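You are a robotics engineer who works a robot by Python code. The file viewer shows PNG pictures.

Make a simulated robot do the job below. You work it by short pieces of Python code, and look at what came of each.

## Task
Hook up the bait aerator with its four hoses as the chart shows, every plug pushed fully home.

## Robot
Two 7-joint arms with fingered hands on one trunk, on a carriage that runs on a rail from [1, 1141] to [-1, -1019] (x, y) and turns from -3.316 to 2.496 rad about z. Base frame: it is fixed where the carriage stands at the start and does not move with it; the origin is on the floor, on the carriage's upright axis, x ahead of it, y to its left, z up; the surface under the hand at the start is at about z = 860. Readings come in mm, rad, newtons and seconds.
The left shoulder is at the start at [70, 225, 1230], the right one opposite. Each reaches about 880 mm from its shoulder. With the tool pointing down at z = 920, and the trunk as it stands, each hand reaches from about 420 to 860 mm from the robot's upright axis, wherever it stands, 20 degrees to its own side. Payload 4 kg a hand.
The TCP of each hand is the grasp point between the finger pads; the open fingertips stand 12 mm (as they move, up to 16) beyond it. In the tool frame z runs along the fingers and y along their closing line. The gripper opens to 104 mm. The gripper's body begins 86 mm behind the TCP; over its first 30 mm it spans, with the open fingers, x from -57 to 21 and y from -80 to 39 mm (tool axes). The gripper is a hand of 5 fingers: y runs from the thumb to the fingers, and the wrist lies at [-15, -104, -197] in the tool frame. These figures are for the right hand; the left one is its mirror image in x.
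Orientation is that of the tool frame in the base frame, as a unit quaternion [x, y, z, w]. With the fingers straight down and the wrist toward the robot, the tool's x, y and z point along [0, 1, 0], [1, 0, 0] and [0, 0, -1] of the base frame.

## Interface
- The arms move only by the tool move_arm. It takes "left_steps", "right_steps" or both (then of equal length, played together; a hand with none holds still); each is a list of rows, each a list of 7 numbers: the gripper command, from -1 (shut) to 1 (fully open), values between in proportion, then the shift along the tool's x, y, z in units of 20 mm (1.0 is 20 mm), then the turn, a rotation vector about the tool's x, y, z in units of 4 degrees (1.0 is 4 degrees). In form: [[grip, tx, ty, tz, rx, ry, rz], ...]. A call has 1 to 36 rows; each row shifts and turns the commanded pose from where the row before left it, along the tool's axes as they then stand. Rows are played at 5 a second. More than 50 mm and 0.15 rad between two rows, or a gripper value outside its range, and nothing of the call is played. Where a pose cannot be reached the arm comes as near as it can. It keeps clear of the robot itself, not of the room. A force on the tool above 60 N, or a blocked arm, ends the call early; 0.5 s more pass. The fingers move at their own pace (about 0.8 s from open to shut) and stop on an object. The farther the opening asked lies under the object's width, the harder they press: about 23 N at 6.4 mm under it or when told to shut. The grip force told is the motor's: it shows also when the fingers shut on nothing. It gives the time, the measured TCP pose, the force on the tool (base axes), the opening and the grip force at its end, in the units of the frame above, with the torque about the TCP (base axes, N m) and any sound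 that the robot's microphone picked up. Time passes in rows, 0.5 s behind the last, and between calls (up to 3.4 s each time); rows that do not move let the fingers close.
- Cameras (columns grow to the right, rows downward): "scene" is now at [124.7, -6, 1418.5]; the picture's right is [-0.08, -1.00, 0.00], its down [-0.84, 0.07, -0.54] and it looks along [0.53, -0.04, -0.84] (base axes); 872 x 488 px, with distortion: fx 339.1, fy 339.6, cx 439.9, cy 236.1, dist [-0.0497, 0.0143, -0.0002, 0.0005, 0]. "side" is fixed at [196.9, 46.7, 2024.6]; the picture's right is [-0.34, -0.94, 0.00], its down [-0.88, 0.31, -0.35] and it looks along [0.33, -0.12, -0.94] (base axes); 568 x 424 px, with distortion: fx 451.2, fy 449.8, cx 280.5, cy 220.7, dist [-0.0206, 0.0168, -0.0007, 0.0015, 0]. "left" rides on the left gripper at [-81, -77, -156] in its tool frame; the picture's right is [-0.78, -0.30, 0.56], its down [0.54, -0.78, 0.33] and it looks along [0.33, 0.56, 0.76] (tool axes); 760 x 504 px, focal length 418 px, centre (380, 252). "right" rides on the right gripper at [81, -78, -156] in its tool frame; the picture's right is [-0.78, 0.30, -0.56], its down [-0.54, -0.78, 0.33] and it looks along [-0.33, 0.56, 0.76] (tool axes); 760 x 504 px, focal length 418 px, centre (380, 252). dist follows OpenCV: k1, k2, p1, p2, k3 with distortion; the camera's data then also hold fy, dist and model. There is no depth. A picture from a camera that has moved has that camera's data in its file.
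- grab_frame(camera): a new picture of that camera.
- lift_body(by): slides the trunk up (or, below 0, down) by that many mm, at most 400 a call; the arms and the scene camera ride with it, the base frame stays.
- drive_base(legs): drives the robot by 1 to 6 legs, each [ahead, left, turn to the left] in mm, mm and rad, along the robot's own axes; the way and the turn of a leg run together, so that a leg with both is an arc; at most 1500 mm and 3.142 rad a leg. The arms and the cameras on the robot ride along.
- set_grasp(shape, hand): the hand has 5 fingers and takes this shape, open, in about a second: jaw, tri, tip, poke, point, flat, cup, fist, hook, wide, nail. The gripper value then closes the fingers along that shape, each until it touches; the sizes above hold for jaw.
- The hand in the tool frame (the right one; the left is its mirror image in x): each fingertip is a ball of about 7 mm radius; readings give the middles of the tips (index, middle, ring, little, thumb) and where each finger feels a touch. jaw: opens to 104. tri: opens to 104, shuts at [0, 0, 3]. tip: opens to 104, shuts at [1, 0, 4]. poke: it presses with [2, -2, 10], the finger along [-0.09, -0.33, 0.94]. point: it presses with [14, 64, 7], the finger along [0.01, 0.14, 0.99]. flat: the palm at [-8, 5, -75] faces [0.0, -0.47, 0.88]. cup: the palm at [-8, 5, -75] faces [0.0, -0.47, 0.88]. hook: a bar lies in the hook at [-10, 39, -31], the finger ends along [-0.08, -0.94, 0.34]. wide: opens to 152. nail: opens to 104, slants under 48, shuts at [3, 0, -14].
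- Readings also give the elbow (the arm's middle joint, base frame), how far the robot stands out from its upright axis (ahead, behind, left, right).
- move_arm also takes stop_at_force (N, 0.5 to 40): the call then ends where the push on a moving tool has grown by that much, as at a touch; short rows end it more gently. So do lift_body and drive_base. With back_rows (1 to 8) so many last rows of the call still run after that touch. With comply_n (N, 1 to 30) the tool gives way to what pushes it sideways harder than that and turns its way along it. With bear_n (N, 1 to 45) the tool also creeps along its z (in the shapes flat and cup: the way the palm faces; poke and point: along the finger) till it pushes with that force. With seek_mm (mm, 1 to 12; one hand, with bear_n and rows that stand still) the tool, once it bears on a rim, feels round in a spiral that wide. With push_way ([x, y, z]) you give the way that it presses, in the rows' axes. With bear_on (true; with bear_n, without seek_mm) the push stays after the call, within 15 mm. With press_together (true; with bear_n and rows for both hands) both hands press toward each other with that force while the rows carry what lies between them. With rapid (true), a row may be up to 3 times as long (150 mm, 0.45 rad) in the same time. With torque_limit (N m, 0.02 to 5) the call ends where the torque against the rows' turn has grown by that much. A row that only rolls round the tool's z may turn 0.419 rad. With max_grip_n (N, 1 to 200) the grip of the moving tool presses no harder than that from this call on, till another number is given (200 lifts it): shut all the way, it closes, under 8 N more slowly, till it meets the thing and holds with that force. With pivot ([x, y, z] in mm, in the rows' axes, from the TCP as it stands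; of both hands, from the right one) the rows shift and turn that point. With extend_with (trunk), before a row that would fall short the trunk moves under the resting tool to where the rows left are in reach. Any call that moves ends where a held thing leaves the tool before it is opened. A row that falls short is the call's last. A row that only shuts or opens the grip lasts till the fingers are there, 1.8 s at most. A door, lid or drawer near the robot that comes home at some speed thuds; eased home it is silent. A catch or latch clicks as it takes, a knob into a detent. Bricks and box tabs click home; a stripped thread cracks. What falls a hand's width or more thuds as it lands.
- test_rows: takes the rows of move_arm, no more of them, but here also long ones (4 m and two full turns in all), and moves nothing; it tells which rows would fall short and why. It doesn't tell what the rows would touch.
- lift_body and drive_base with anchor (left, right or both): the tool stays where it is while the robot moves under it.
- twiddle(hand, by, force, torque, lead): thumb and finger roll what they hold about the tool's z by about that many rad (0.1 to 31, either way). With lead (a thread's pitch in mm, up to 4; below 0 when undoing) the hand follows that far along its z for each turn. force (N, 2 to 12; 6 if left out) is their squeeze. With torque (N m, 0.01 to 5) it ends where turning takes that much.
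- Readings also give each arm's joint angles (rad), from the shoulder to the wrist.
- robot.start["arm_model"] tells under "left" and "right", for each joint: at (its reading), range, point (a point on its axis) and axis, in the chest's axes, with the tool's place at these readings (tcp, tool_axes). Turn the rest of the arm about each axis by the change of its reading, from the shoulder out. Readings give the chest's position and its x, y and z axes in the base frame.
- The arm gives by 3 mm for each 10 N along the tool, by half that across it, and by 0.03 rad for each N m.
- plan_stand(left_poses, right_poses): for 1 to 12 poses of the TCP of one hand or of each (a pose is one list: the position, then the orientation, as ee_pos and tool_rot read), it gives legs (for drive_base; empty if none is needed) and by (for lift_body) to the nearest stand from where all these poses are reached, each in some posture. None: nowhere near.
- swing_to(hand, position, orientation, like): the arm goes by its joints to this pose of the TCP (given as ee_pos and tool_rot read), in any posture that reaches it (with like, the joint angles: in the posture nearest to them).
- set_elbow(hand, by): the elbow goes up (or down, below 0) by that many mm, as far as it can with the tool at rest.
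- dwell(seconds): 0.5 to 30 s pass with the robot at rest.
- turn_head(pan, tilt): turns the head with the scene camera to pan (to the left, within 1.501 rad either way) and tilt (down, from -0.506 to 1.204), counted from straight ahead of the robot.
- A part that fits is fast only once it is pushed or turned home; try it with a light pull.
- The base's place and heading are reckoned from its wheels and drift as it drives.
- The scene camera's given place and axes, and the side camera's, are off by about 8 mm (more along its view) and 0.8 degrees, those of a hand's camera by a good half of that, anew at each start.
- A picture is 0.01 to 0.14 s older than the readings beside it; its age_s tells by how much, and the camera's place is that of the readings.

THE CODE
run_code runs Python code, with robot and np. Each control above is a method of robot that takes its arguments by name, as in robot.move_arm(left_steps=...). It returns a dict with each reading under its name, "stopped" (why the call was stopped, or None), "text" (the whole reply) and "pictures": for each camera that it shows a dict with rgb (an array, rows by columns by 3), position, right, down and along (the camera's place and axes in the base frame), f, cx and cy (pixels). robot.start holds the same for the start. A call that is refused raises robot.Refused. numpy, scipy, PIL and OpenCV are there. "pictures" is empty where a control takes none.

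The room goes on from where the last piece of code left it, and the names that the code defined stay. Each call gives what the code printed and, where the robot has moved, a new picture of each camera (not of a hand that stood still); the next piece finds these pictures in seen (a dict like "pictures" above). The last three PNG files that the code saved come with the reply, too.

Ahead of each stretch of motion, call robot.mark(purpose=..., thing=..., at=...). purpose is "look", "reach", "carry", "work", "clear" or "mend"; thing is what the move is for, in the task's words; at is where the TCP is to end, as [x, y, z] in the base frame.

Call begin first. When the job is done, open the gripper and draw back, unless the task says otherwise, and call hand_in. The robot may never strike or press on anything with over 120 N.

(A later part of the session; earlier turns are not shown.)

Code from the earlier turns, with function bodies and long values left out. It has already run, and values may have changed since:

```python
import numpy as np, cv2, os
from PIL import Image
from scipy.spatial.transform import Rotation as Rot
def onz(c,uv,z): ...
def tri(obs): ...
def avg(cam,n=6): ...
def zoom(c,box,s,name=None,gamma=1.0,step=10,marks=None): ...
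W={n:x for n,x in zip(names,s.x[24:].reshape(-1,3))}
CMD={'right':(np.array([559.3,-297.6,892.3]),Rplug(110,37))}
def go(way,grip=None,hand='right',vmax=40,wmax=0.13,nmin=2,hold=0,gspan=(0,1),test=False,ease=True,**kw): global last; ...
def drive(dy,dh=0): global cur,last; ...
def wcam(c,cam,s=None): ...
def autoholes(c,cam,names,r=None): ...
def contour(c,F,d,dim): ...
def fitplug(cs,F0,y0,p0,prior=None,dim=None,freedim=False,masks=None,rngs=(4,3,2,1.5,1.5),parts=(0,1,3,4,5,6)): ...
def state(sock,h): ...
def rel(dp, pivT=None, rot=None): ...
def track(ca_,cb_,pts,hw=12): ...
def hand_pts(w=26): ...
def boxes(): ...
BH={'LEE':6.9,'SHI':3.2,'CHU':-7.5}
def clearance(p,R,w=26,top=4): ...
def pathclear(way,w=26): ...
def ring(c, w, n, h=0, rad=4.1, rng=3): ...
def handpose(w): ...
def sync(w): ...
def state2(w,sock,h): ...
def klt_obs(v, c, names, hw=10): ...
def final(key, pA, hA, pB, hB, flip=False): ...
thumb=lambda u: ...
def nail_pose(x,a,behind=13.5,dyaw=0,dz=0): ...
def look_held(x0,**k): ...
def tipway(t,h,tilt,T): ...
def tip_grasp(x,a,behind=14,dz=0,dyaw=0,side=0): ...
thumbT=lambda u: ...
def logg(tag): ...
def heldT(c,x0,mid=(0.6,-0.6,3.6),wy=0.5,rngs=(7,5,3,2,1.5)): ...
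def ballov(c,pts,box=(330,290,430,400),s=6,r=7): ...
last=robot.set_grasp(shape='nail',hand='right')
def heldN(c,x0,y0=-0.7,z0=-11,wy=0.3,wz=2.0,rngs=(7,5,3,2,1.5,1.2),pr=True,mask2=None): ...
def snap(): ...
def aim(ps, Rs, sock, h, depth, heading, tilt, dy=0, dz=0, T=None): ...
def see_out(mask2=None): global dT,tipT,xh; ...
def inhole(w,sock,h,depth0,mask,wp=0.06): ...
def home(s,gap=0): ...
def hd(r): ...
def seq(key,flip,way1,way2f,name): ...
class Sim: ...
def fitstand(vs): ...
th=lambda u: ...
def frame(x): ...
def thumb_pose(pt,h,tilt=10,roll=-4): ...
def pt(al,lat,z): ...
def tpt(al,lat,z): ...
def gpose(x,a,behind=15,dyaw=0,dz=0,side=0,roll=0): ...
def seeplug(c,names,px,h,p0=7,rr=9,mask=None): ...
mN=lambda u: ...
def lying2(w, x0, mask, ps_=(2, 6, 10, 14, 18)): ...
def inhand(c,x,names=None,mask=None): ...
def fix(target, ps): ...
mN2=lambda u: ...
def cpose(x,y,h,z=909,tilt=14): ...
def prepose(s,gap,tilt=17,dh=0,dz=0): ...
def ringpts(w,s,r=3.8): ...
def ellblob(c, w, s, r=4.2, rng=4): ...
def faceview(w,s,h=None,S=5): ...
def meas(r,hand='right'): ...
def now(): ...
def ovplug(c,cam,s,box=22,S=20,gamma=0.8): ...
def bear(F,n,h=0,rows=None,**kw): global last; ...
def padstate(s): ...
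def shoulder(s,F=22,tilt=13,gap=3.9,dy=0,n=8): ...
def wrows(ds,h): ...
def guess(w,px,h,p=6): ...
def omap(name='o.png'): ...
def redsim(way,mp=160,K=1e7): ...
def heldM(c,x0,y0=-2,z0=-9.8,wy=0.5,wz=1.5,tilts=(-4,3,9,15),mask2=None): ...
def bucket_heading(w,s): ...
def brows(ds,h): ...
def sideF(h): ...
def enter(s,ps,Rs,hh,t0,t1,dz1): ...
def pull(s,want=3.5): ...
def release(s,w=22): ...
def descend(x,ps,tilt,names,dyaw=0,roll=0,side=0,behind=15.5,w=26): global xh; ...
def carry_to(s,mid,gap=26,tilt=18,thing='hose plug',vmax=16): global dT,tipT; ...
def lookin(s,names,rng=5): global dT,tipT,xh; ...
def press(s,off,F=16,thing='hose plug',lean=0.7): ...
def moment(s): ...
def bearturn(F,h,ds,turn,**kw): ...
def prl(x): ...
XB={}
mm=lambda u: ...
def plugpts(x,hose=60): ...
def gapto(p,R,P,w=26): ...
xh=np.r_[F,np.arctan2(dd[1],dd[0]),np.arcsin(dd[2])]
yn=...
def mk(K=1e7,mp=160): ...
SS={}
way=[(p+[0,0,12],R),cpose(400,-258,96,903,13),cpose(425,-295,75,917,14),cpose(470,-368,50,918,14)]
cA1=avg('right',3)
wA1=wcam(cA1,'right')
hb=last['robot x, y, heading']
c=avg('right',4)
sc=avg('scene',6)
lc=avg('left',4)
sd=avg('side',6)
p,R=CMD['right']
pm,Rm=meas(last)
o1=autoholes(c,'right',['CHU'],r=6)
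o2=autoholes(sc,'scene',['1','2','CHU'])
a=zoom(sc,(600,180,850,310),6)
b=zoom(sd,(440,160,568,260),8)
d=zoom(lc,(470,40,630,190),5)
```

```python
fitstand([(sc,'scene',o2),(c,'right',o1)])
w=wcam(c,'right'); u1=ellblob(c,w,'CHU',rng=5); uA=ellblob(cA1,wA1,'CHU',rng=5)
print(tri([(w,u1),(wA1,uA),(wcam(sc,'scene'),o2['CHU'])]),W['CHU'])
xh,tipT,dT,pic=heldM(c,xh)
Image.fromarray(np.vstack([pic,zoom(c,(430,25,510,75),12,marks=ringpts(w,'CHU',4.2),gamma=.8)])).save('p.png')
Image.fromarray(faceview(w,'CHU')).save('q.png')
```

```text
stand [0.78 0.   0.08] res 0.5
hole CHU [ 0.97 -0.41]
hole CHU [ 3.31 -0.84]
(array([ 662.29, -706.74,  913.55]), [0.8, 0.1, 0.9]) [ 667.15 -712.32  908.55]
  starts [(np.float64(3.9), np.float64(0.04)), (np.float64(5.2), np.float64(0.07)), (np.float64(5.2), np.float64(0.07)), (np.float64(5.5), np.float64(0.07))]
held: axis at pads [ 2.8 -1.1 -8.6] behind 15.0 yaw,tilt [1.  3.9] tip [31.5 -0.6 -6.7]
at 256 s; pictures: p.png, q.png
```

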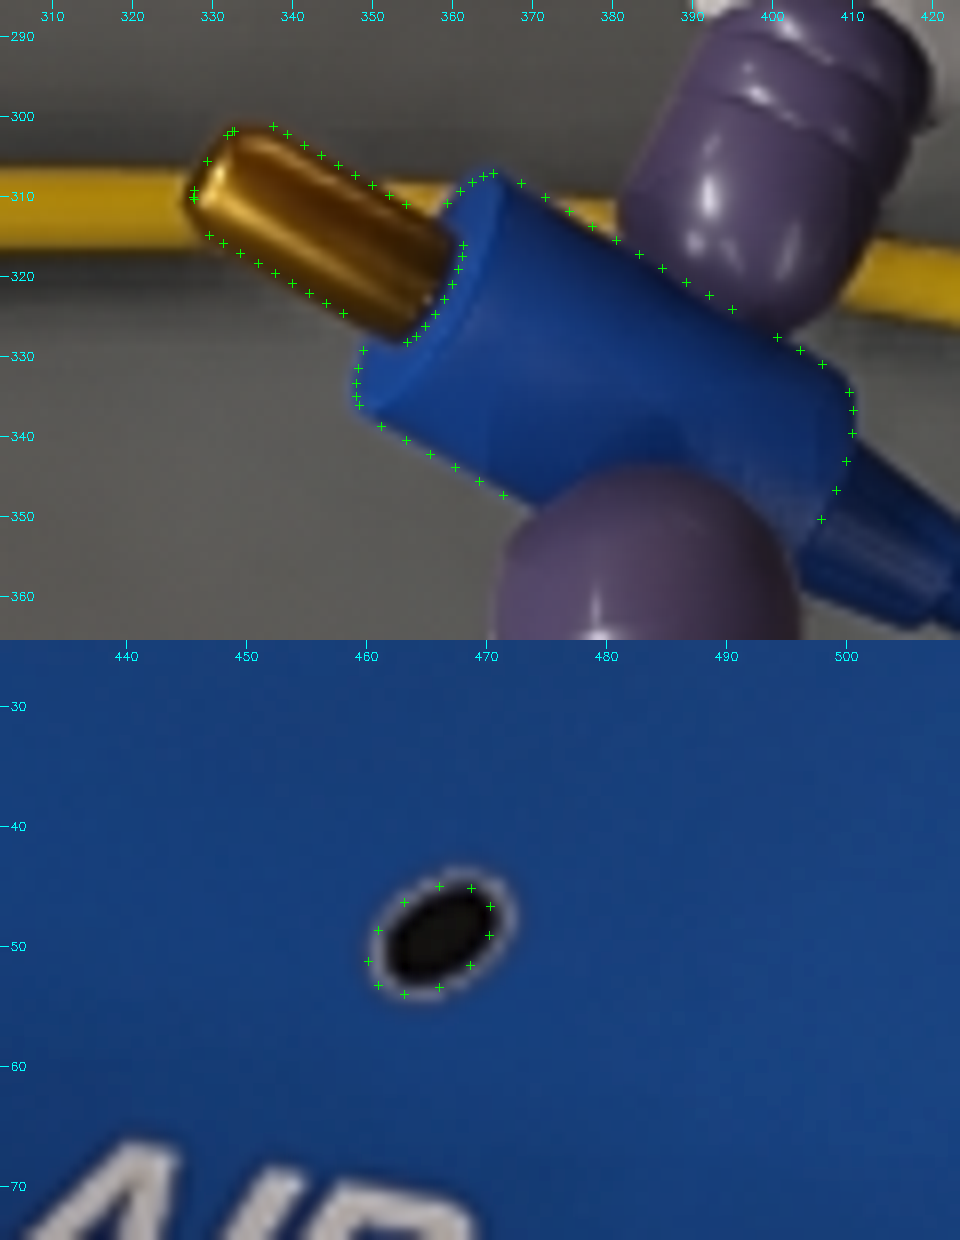

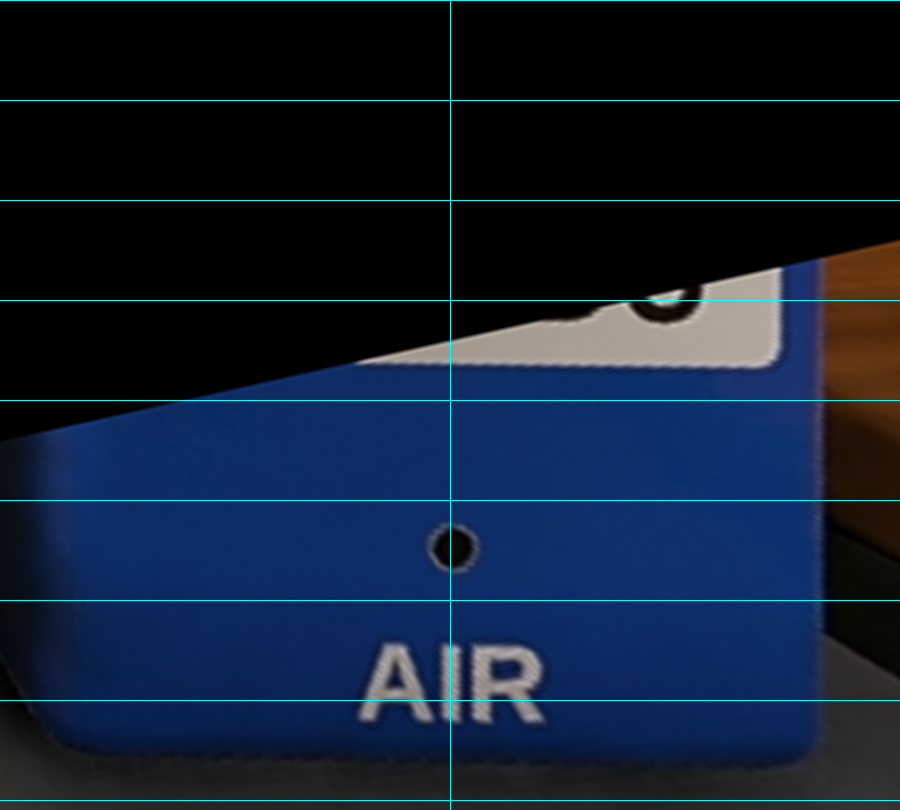

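```python
print(onz(wA1,uA,908.55),onz(w,u1,908.55),onz(wcam(sc,'scene'),o2['CHU'],908.55))
way=[cpose(535,-608,27,917,15),cpose(585,-680,2,913,16),prepose('CHU',40,16)]
if pathclear(way,12)>8:
    robot.mark(purpose='carry',thing='blue hose plug to CHUBS',at=way[-1][0].round(0).tolist())
    r=go(way,vmax=18,wmax=0.1); logg('CHU carried')
    if r is not None: c,w,ps,Rs=lookin('CHU',['CHU'],rng=6); Image.fromarray(faceview(w,'CHU')).save('q.png')
```

```text
[ 668.86 -719.25  908.55] [ 667.82 -713.73  908.55] [ 668.53 -712.12  908.55]
min clearance (('CHUlid', (np.float64(33.9), [88.0, -86.0, -168.0])), array([ 598., -705.,  893.]))
t 259.4 stopped None | pos [ 595.9 -704.9  893.9] | F [0.1, 0.5, -0.9] T [0.0, 0.01, -0.05] | w 7.5 gf 10.0 | q [1.265, 1.059, -1.576, 1.333, 0.778, -1.389, 2.258] elb [243.3, -655.8, 1174.8] base [-1.0, -145.6, -0.002] chest [-0.1, -145.3, 1231.0]
   >> right_touch: [[3.4, 6.0, -9.3], -, -, -, [-0.1, -7.4, -9.3]]
   >> right joints allow a turn about the tool's z of: [1.396, -1.571]
   meas [ 596.6 -705.2  892.8] err [-1.1 -0.4 -0.7] [-0.16  0.28 -0.2 ]
   tips [  4.1   9.8 -13.4] [  2.8 -14.  -15.7] touch [[3.4, 6.0, -9.3], [-0.1, -7.4, -9.3]]
hole CHU [ 1.11 -3.56]
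  reg right [-0.36  1.31 -0.15] [-0.04 -0.01 -0.01]
heading CHU -8.76 [[-1.26, 38.14], [-1.27, 85.98]]
heading CHU -8.85 [[-0.08, 38.13], [-0.09, 85.96]]
heading CHU -8.85 [[-0.01, 38.19], [0.0, 86.0]]
  starts [(np.float64(7.3), np.float64(0.01)), (np.float64(7.4), np.float64(0.02)), (np.float64(7.4), np.float64(0.02)), (np.float64(7.4), np.float64(0.02))]
held: axis at pads [ 2.8 -1.3 -8.8] behind 15.3 yaw,tilt [1.5 7.3] tip [31.6 -0.5 -5.1]
tip rel hole (in,left,up) [-40.4   -1.39  -2.27] plug heading -0.3 pitch 8.5
seen: tip rel hole (in,left,up) [-40.79  -0.22  -2.83] plug heading -0.3 pitch 8.4
at 264 s; pictures: scene, right, side, p.png, q.png
```

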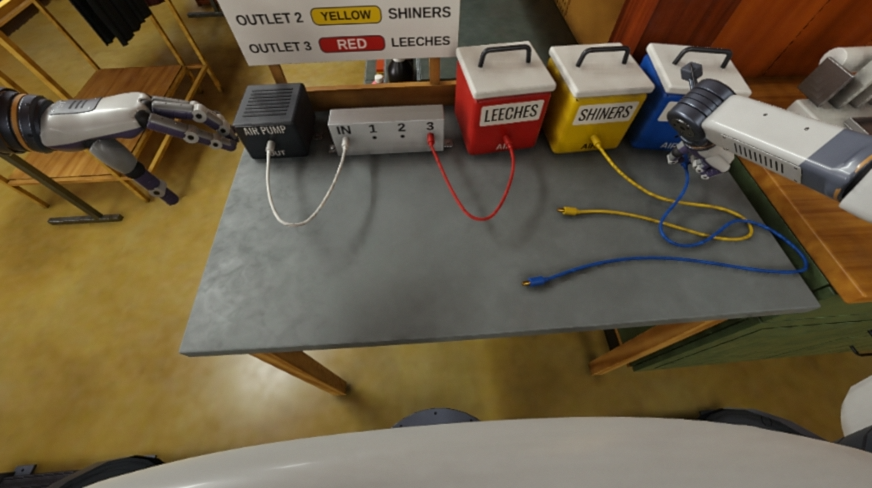

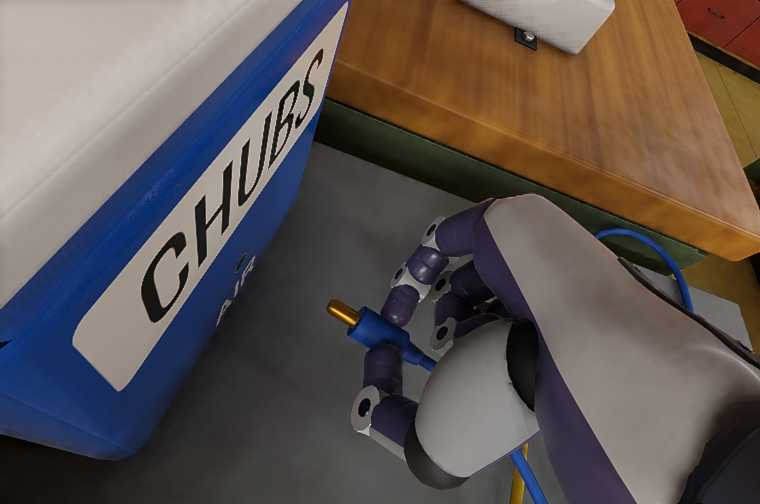

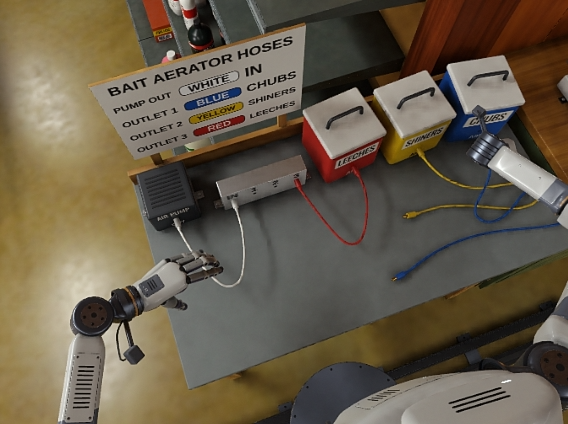

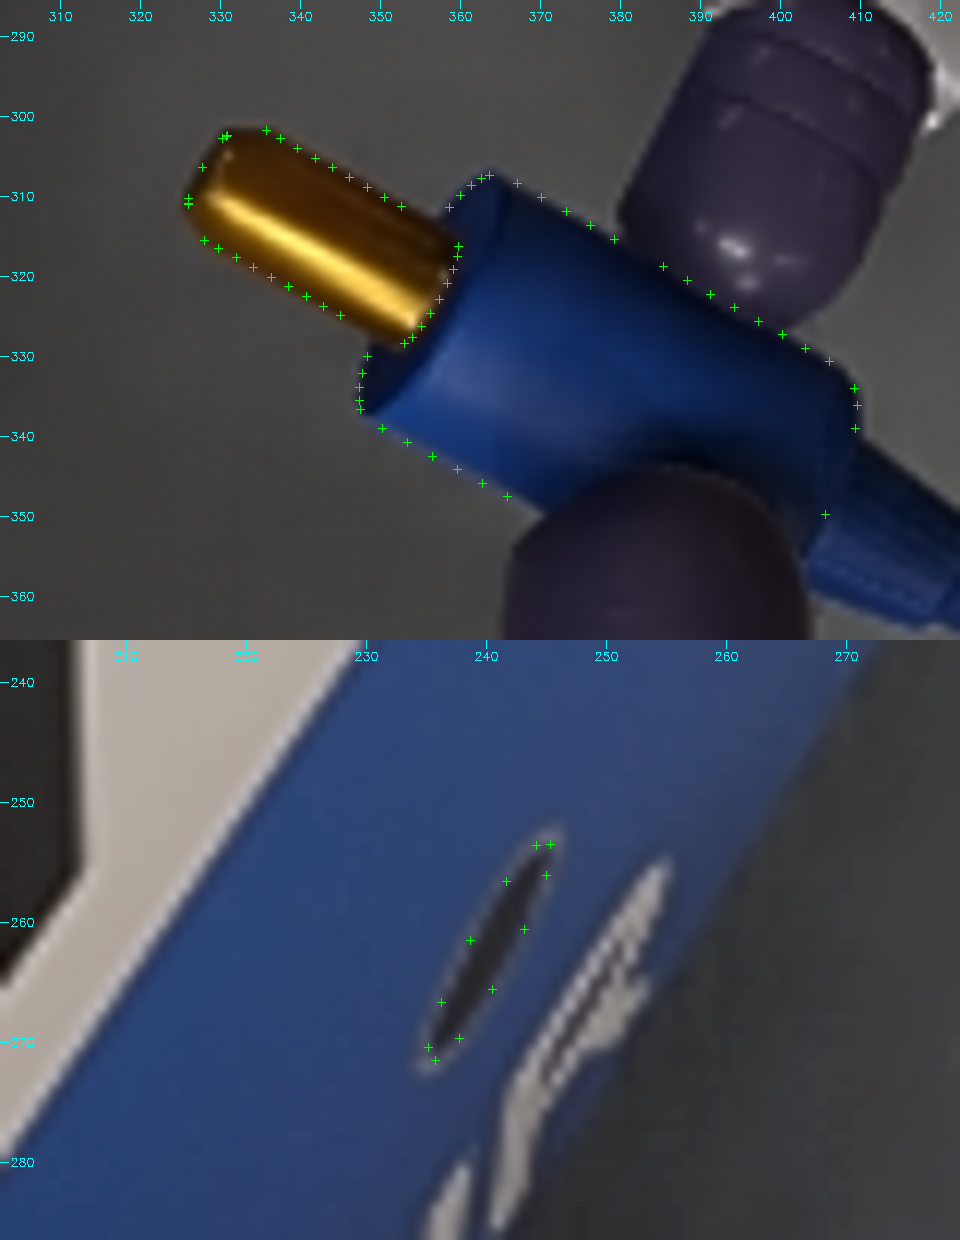

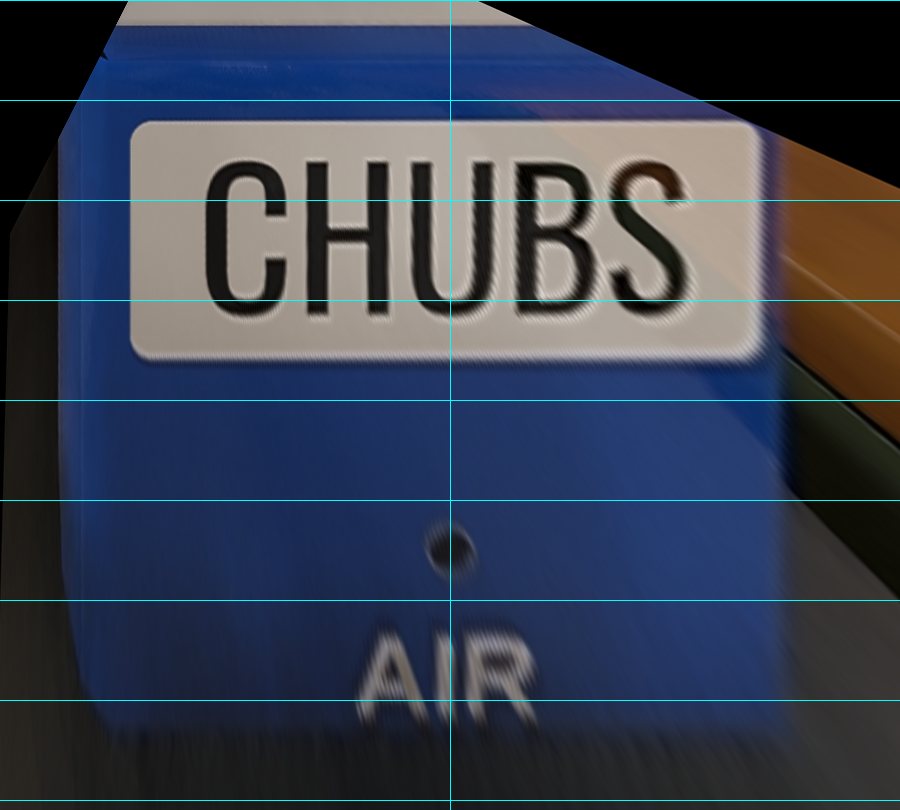

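```python
robot.mark(purpose='carry',thing='blue hose plug into CHUBS',at=aim(ps,Rs,'CHU',BH['CHU'],7.5,-8.75,11.3,dz=1)[0].round(0).tolist())
print(clearance(*aim(ps,Rs,'CHU',BH['CHU'],13.7,-8.75,11.3,dz=1),12,2))
off=enter('CHU',ps,Rs,-8.75,13.3,11.3,1.0)
```

```text
[('CHU', (np.float64(7.9), [2.0, -13.0, -14.0])), ('CHUlid', (np.float64(8.8), [12.0, -5.0, -105.0]))]
t 265.7 stopped None | pos [ 631.6 -709.4  898.1] | F [-0.4, -0.5, 0.0] T [0.01, -0.01, -0.05] | w 7.5 gf 10.1 | q [1.29, 0.929, -1.55, 1.101, 0.813, -1.391, 2.14] elb [282.2, -629.6, 1168.2] base [-1.0, -145.6, -0.002] chest [-0.0, -145.3, 1231.0]
   >> right_touch: [[3.7, 6.4, -8.7], -, -, -, [0.6, -7.7, -8.8]]
   >> right joints allow a turn about the tool's z of: [0.698, -1.396]
   meas [ 632.5 -709.4  897.3] err [-1.  -0.2 -0.3] [-0.27 -0.28 -0.05]
tip rel hole (in,left,up) [-3.82 -0.76  1.17] plug heading -1.4 pitch 6.4
t 267.9 stopped None | pos [ 641.4 -711.1  899.4] | F [-3.9, 1.5, -0.9] T [0.0, -0.05, -0.02] | w 7.5 gf 9.5 | q [1.3, 0.871, -1.543, 0.997, 0.833, -1.398, 2.073] elb [294.4, -619.7, 1166.1] base [-1.0, -145.6, -0.002] chest [-0.3, -144.9, 1229.2]
   >> right_touch: [[2.9, 5.3, -10.2], -, -, -, [1.0, -8.2, -10.9]]
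   >> right joints allow a turn about the tool's z of: [0.524, -1.396]
   meas [ 642.4 -710.7  898.6] err [-2.  -0.6  0. ] [-0.3  -0.26 -0.25]
   tips [  4.1   9.8 -13.4] [  2.8 -13.4 -14.8] touch [[2.9, 5.3, -10.2], [1.0, -8.2, -10.9]]
   force (in,left,up) [-4.1  0.9 -0.9] torque [ 0.01 -0.05 -0.02]
tip rel hole (in,left,up) [ 6.7  -0.52  1.45] plug heading -1.6 pitch 4.4
at 268 s; pictures: scene, right, side
```

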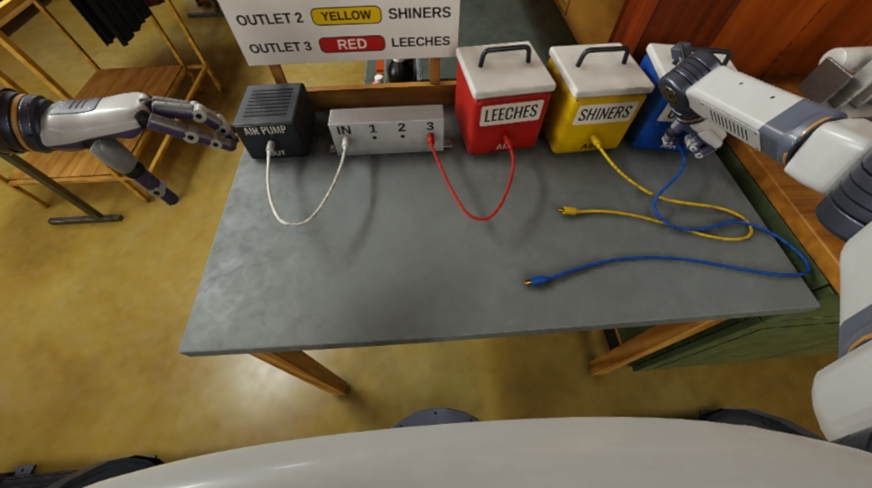

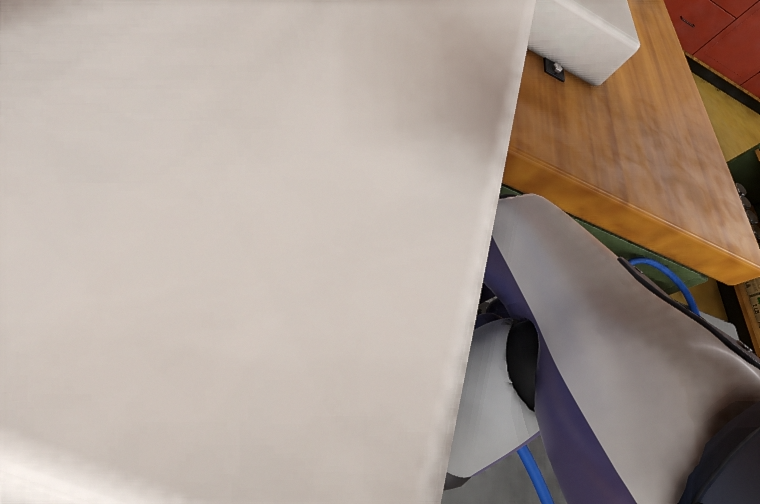

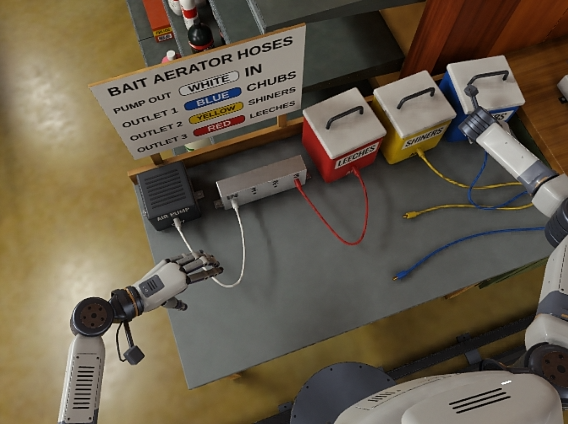

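```python
ok=press('CHU',off,F=16,thing='blue hose plug into CHUBS',lean=0.7); print(ok); moment('CHU')
```

```text
t 270.2 stopped None | pos [ 650.6 -710.4  900.2] | F [-12.7, -0.8, 1.0] T [0.02, -0.13, -0.04] | w 7.2 gf 14.0 | q [1.304, 0.82, -1.536, 0.909, 0.834, -1.391, 2.039] elb [307.4, -604.1, 1164.4] base [-1.0, -145.7, -0.002] chest [-2.8, -145.4, 1229.3]
   >> right_touch: [[1.4, 6.0, -10.5], -, -, -, [-0.9, -8.4, -11.2]]
   >> right joints allow a turn about the tool's z of: [0.524, -1.396]
   meas [ 651.75 -711.12  898.75]
   tips [  3.1  11.  -12.7] [  1.  -13.2 -16.1] touch [[1.4, 6.0, -10.5], [-0.9, -8.4, -11.2]]
   force (in,left,up) [-12.4  -2.8   1. ] torque [ 0.04 -0.13 -0.04]
tip rel hole (in,left,up) [16.04  0.28  1.27] plug heading -2.0 pitch 3.8
False
   moment about the hole [13. 15. 12.]
at 270 s; pictures: scene, right, side
```

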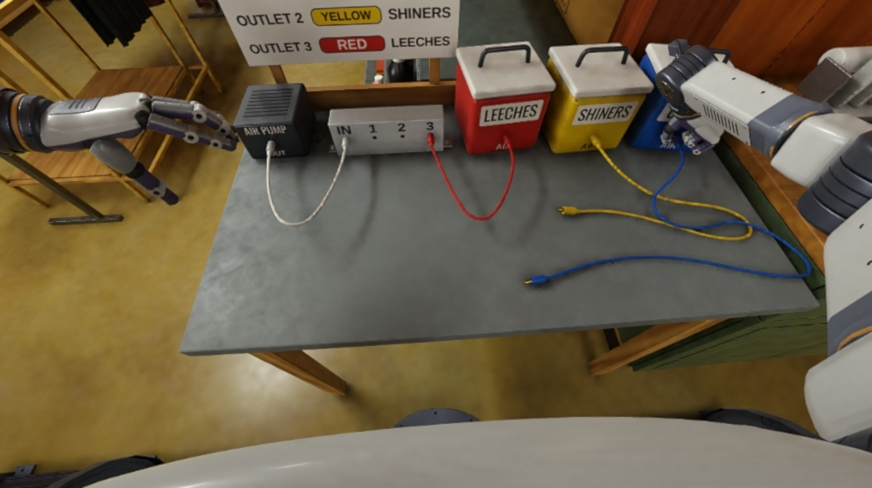

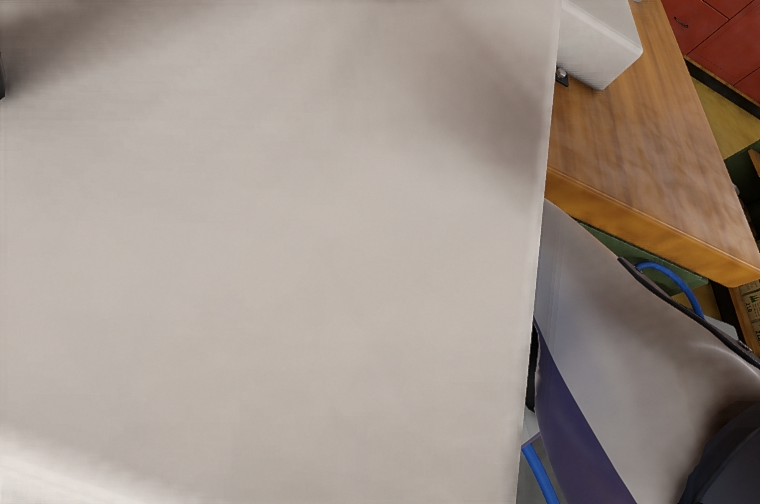

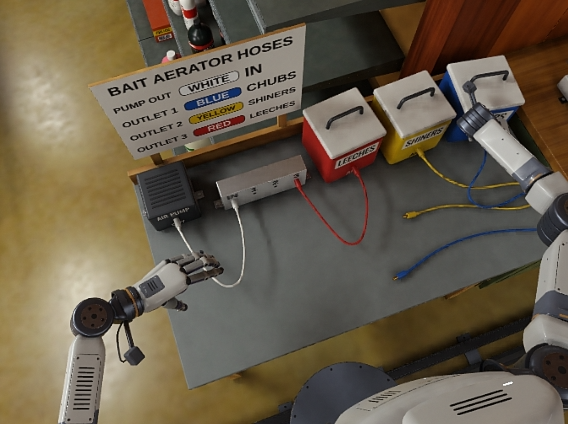

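```python
h=BH['CHU']
bearturn(19,h,[(1.1,0.2,-0.1)]*3,0,max_grip_n=17); logg('CHU bear2'); sideF(h); state('CHU',h); moment('CHU'); padstate('CHU')
```

```text
t 271.3 stopped None | pos [ 654.6 -712.7  899.5] | F [-14.3, -0.6, 0.9] T [0.01, -0.18, -0.01] | w 6.8 gf 16.9 | q [1.304, 0.798, -1.532, 0.867, 0.836, -1.382, 2.021] elb [311.4, -601.0, 1163.8] base [-1.0, -145.6, -0.002] chest [-3.3, -145.3, 1229.4]
   >> right_touch: [[1.1, 6.4, -10.3], -, -, -, [-1.2, -6.7, -9.6]]
   >> right joints allow a turn about the tool's z of: [0.349, -1.396]
   >> heard: snap
   meas [ 655.9  -712.25  899.11]
   tips [  3.1  11.  -12.7] [  2.  -11.5 -15.5] touch [[1.1, 6.4, -10.3], [-1.2, -6.7, -9.6]]
   force (in,left,up) [-14.   -2.8   0.9] torque [ 0.04 -0.18 -0.01]
tip rel hole (in,left,up) [20.32 -0.21  1.62] plug heading -2.1 pitch 3.7
   moment about the hole [ 11. -31.  24.]
pads rel hole (in,left,up) [-9.7  1.1  5.1]
at 271 s; pictures: scene, right, side
```

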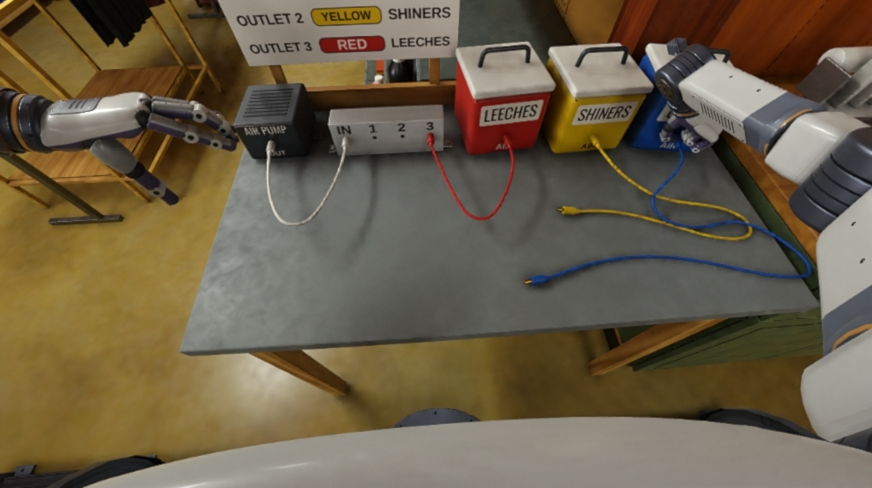

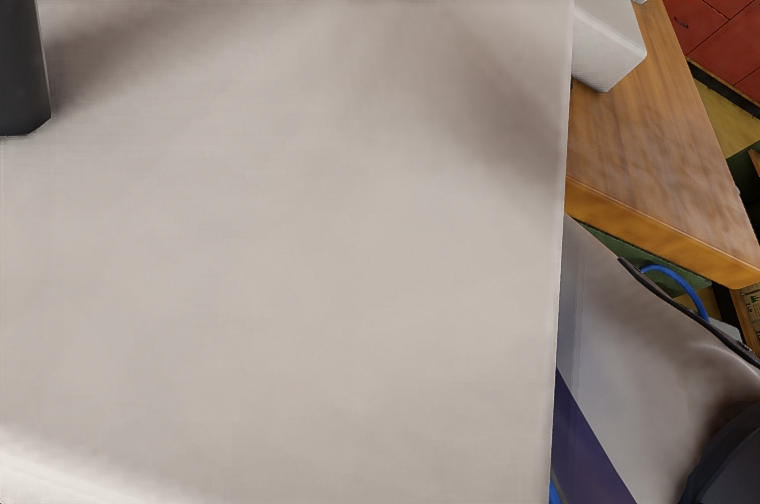

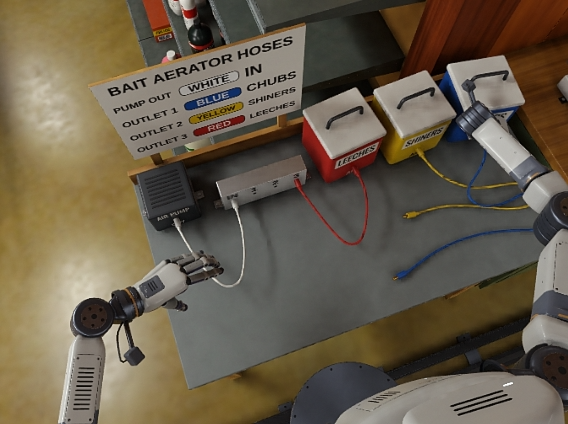

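```python
robot.mark(purpose='work',thing='blue hose plug in CHUBS',at=(meas(last)[0]-[2,0,0]).round(0).tolist())
Fp=pull('CHU'); logg('CHU pull')
sd,sc=omap('o.png'); wsd=wcam(sd,'side'); wsc=wcam(sc,'scene')
for nm,px,h in (('b2',(538,281.5),105),('y2',(570,211),88)):
    x0=guess(wsc,px,h)
    x,dat,dm=fitplug([wsc,wsd],x0[:3],x0[3],x0[4],prior=prl)
    XB[nm]=x; print(nm,x[:3].round(1),np.degrees(x[3:5]).round(1))
```

```text
t 272.8 stopped None | pos [ 652.5 -711.3  899. ] | F [2.6, -3.1, 1.3] T [0.05, 0.0, -0.01] | w 6.4 gf 17.1 | q [1.302, 0.826, -1.527, 0.915, 0.829, -1.389, 2.035] elb [308.0, -603.7, 1164.7] base [-1.0, -145.6, -0.002] chest [-0.7, -145.3, 1229.6]
   >> left_mean force: [-0.37, 0.07, 0.24]
   >> right_mean force: [1.76, -3.6, 1.56]
   >> right_touch: [[1.6, 6.4, -9.4], -, -, -, [2.3, -8.5, -10.4]]
   >> right joints allow a turn about the tool's z of: [0.524, -1.396]
   meas [ 653.3 -711.9  898.1] err [ 3.8  2.5 -1. ] [-0.37  0.18 -0.21]
   pull 2.3 N, hand moved -2.6
   force (in,left,up) [ 3.  -2.7  1.3] torque [ 0.05  0.01 -0.01]
   tips [  4.3  10.9 -13. ] [  4.9 -13.  -15.2] touch [[1.6, 6.4, -9.4], [2.3, -8.5, -10.4]]
b2 [ 364.5 -327.9  867.8] [99.8 -1.2]
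y2 [ 510.2 -423.3  872.3] [88.3 10.7]
at 273 s; pictures: scene, side, o.png
```

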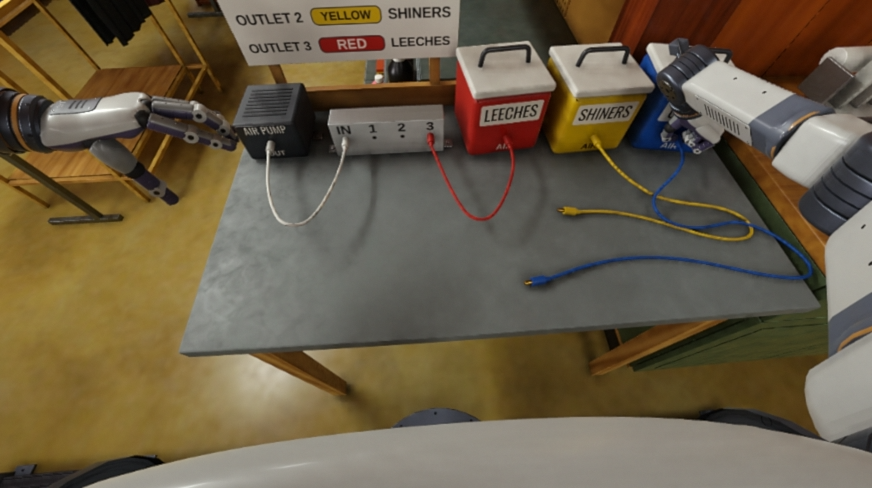

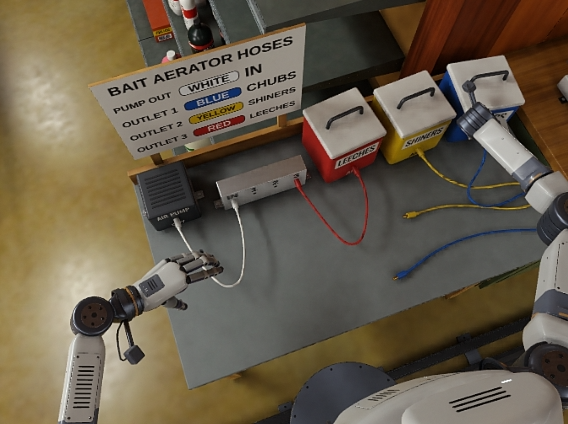

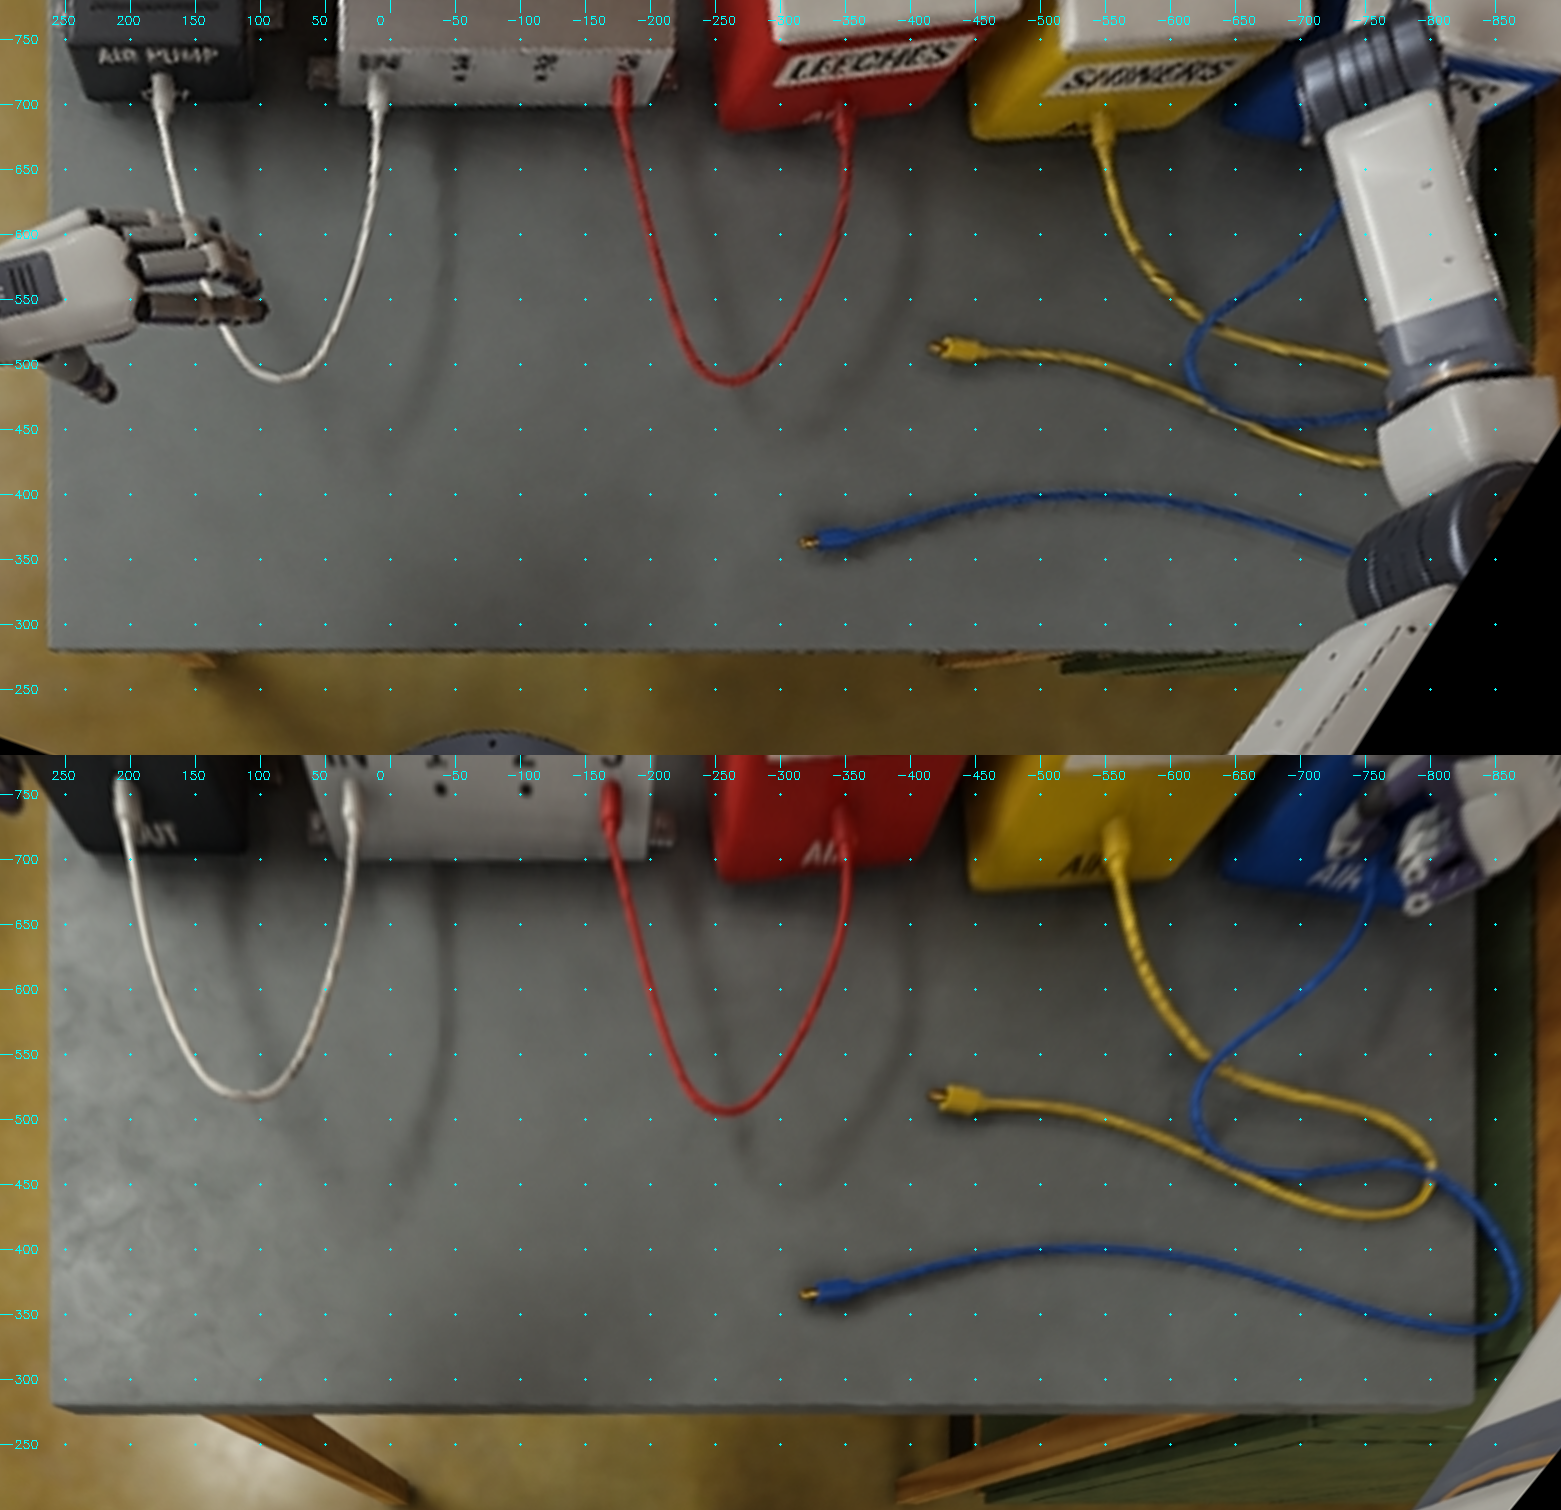

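```python
Fp=pull('CHU',want=5); logg('CHU pull2')
bnow=np.array([[655,-710],[615,-702],[575,-675],[545,-635],[505,-611],[472,-622],[457,-670],[458,-730],[460,-780],[440,-820],[400,-852],[360,-864],[338,-835],[345,-770],[370,-690],[392,-610],[400,-530],[392,-450],[375,-385],[366.5,-340]],float)
def mk(K=1e7,mp=160):
    s=Sim({'b':bnow,'y':yn},K=K,mp=mp)
    for k in 'by':
        p,t=s.end(k,0); s.R[k].fix[0]=(p.copy(),t); s.R[k].free[0]=140
    return s
print(mk().plug('b',1))
ob={'A':[(400,-250,75),(520,-90,45),home('1',26),home('1')],'B':[(375,-240,85),(440,-120,60),(560,-65,25),home('1',26),home('1')]}
oy=[(490,-300,85),(540,-160,45),home('2',26),home('2')]
ims=[]
for k,o in ob.items():
    s=mk().carry('b',1,o); ims.append(s.pic()); SS[k]=s.copy(); s.carry('y',1,oy); ims.append(s.pic())
s=mk().carry('y',1,oy); ims.append(s.pic()); s.carry('b',1,[(330,-200,75),(450,-70,45),home('1',26),home('1')]); ims.append(s.pic())
Image.fromarray(np.vstack([np.hstack(ims[i:i+2]) for i in (0,2,4)])).save('p.png')
```

```text
t 273.9 stopped None | pos [ 652.  -711.6  899.1] | F [5.0, -1.2, 1.3] T [-0.02, 0.04, 0.03] | w 6.1 gf 17.0 | q [1.3, 0.831, -1.525, 0.923, 0.829, -1.386, 2.033] elb [302.3, -610.8, 1168.0] base [-1.0, -145.6, -0.002] chest [-0.3, -145.0, 1229.6]
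   >> left_mean force: [-0.11, 0.04, -0.33]
   >> right_mean force: [4.15, -2.31, 1.41]
   >> right_touch: [[1.7, 5.8, -9.0], -, -, -, [1.6, -8.6, -10.3]]
   >> right joints allow a turn about the tool's z of: [0.524, -1.396]
   meas [ 652.6 -711.6  898.2] err [1.8 2.  0.1] [-0.22  0.03 -0.08]
   pull 4.5 N, hand moved -0.7
   force (in,left,up) [ 5.1 -0.4  1.3] torque [-0.03  0.04  0.03]
   tips [  4.4  10.1 -12.9] [  4.9 -13.  -15.2] touch [[1.7, 5.8, -9.0], [1.6, -8.6, -10.3]]
[ 355. -332.  100.]
b 1 max bend 7.6 end -6.7 {'y2': [510.0, -440.0, 81.0]}
y 1 max bend 9.1 end -8.3 {}
b 1 max bend 7.4 end -6.7 {'y2': [510.0, -440.0, 81.0]}
y 1 max bend 9.1 end -8.3 {}
y 1 max bend 9.1 end -8.3 {'b2': [334.0, -308.0, 68.0]}
b 1 max bend 7.3 end -6.6 {}
at 274 s; pictures: scene, side, p.png
```

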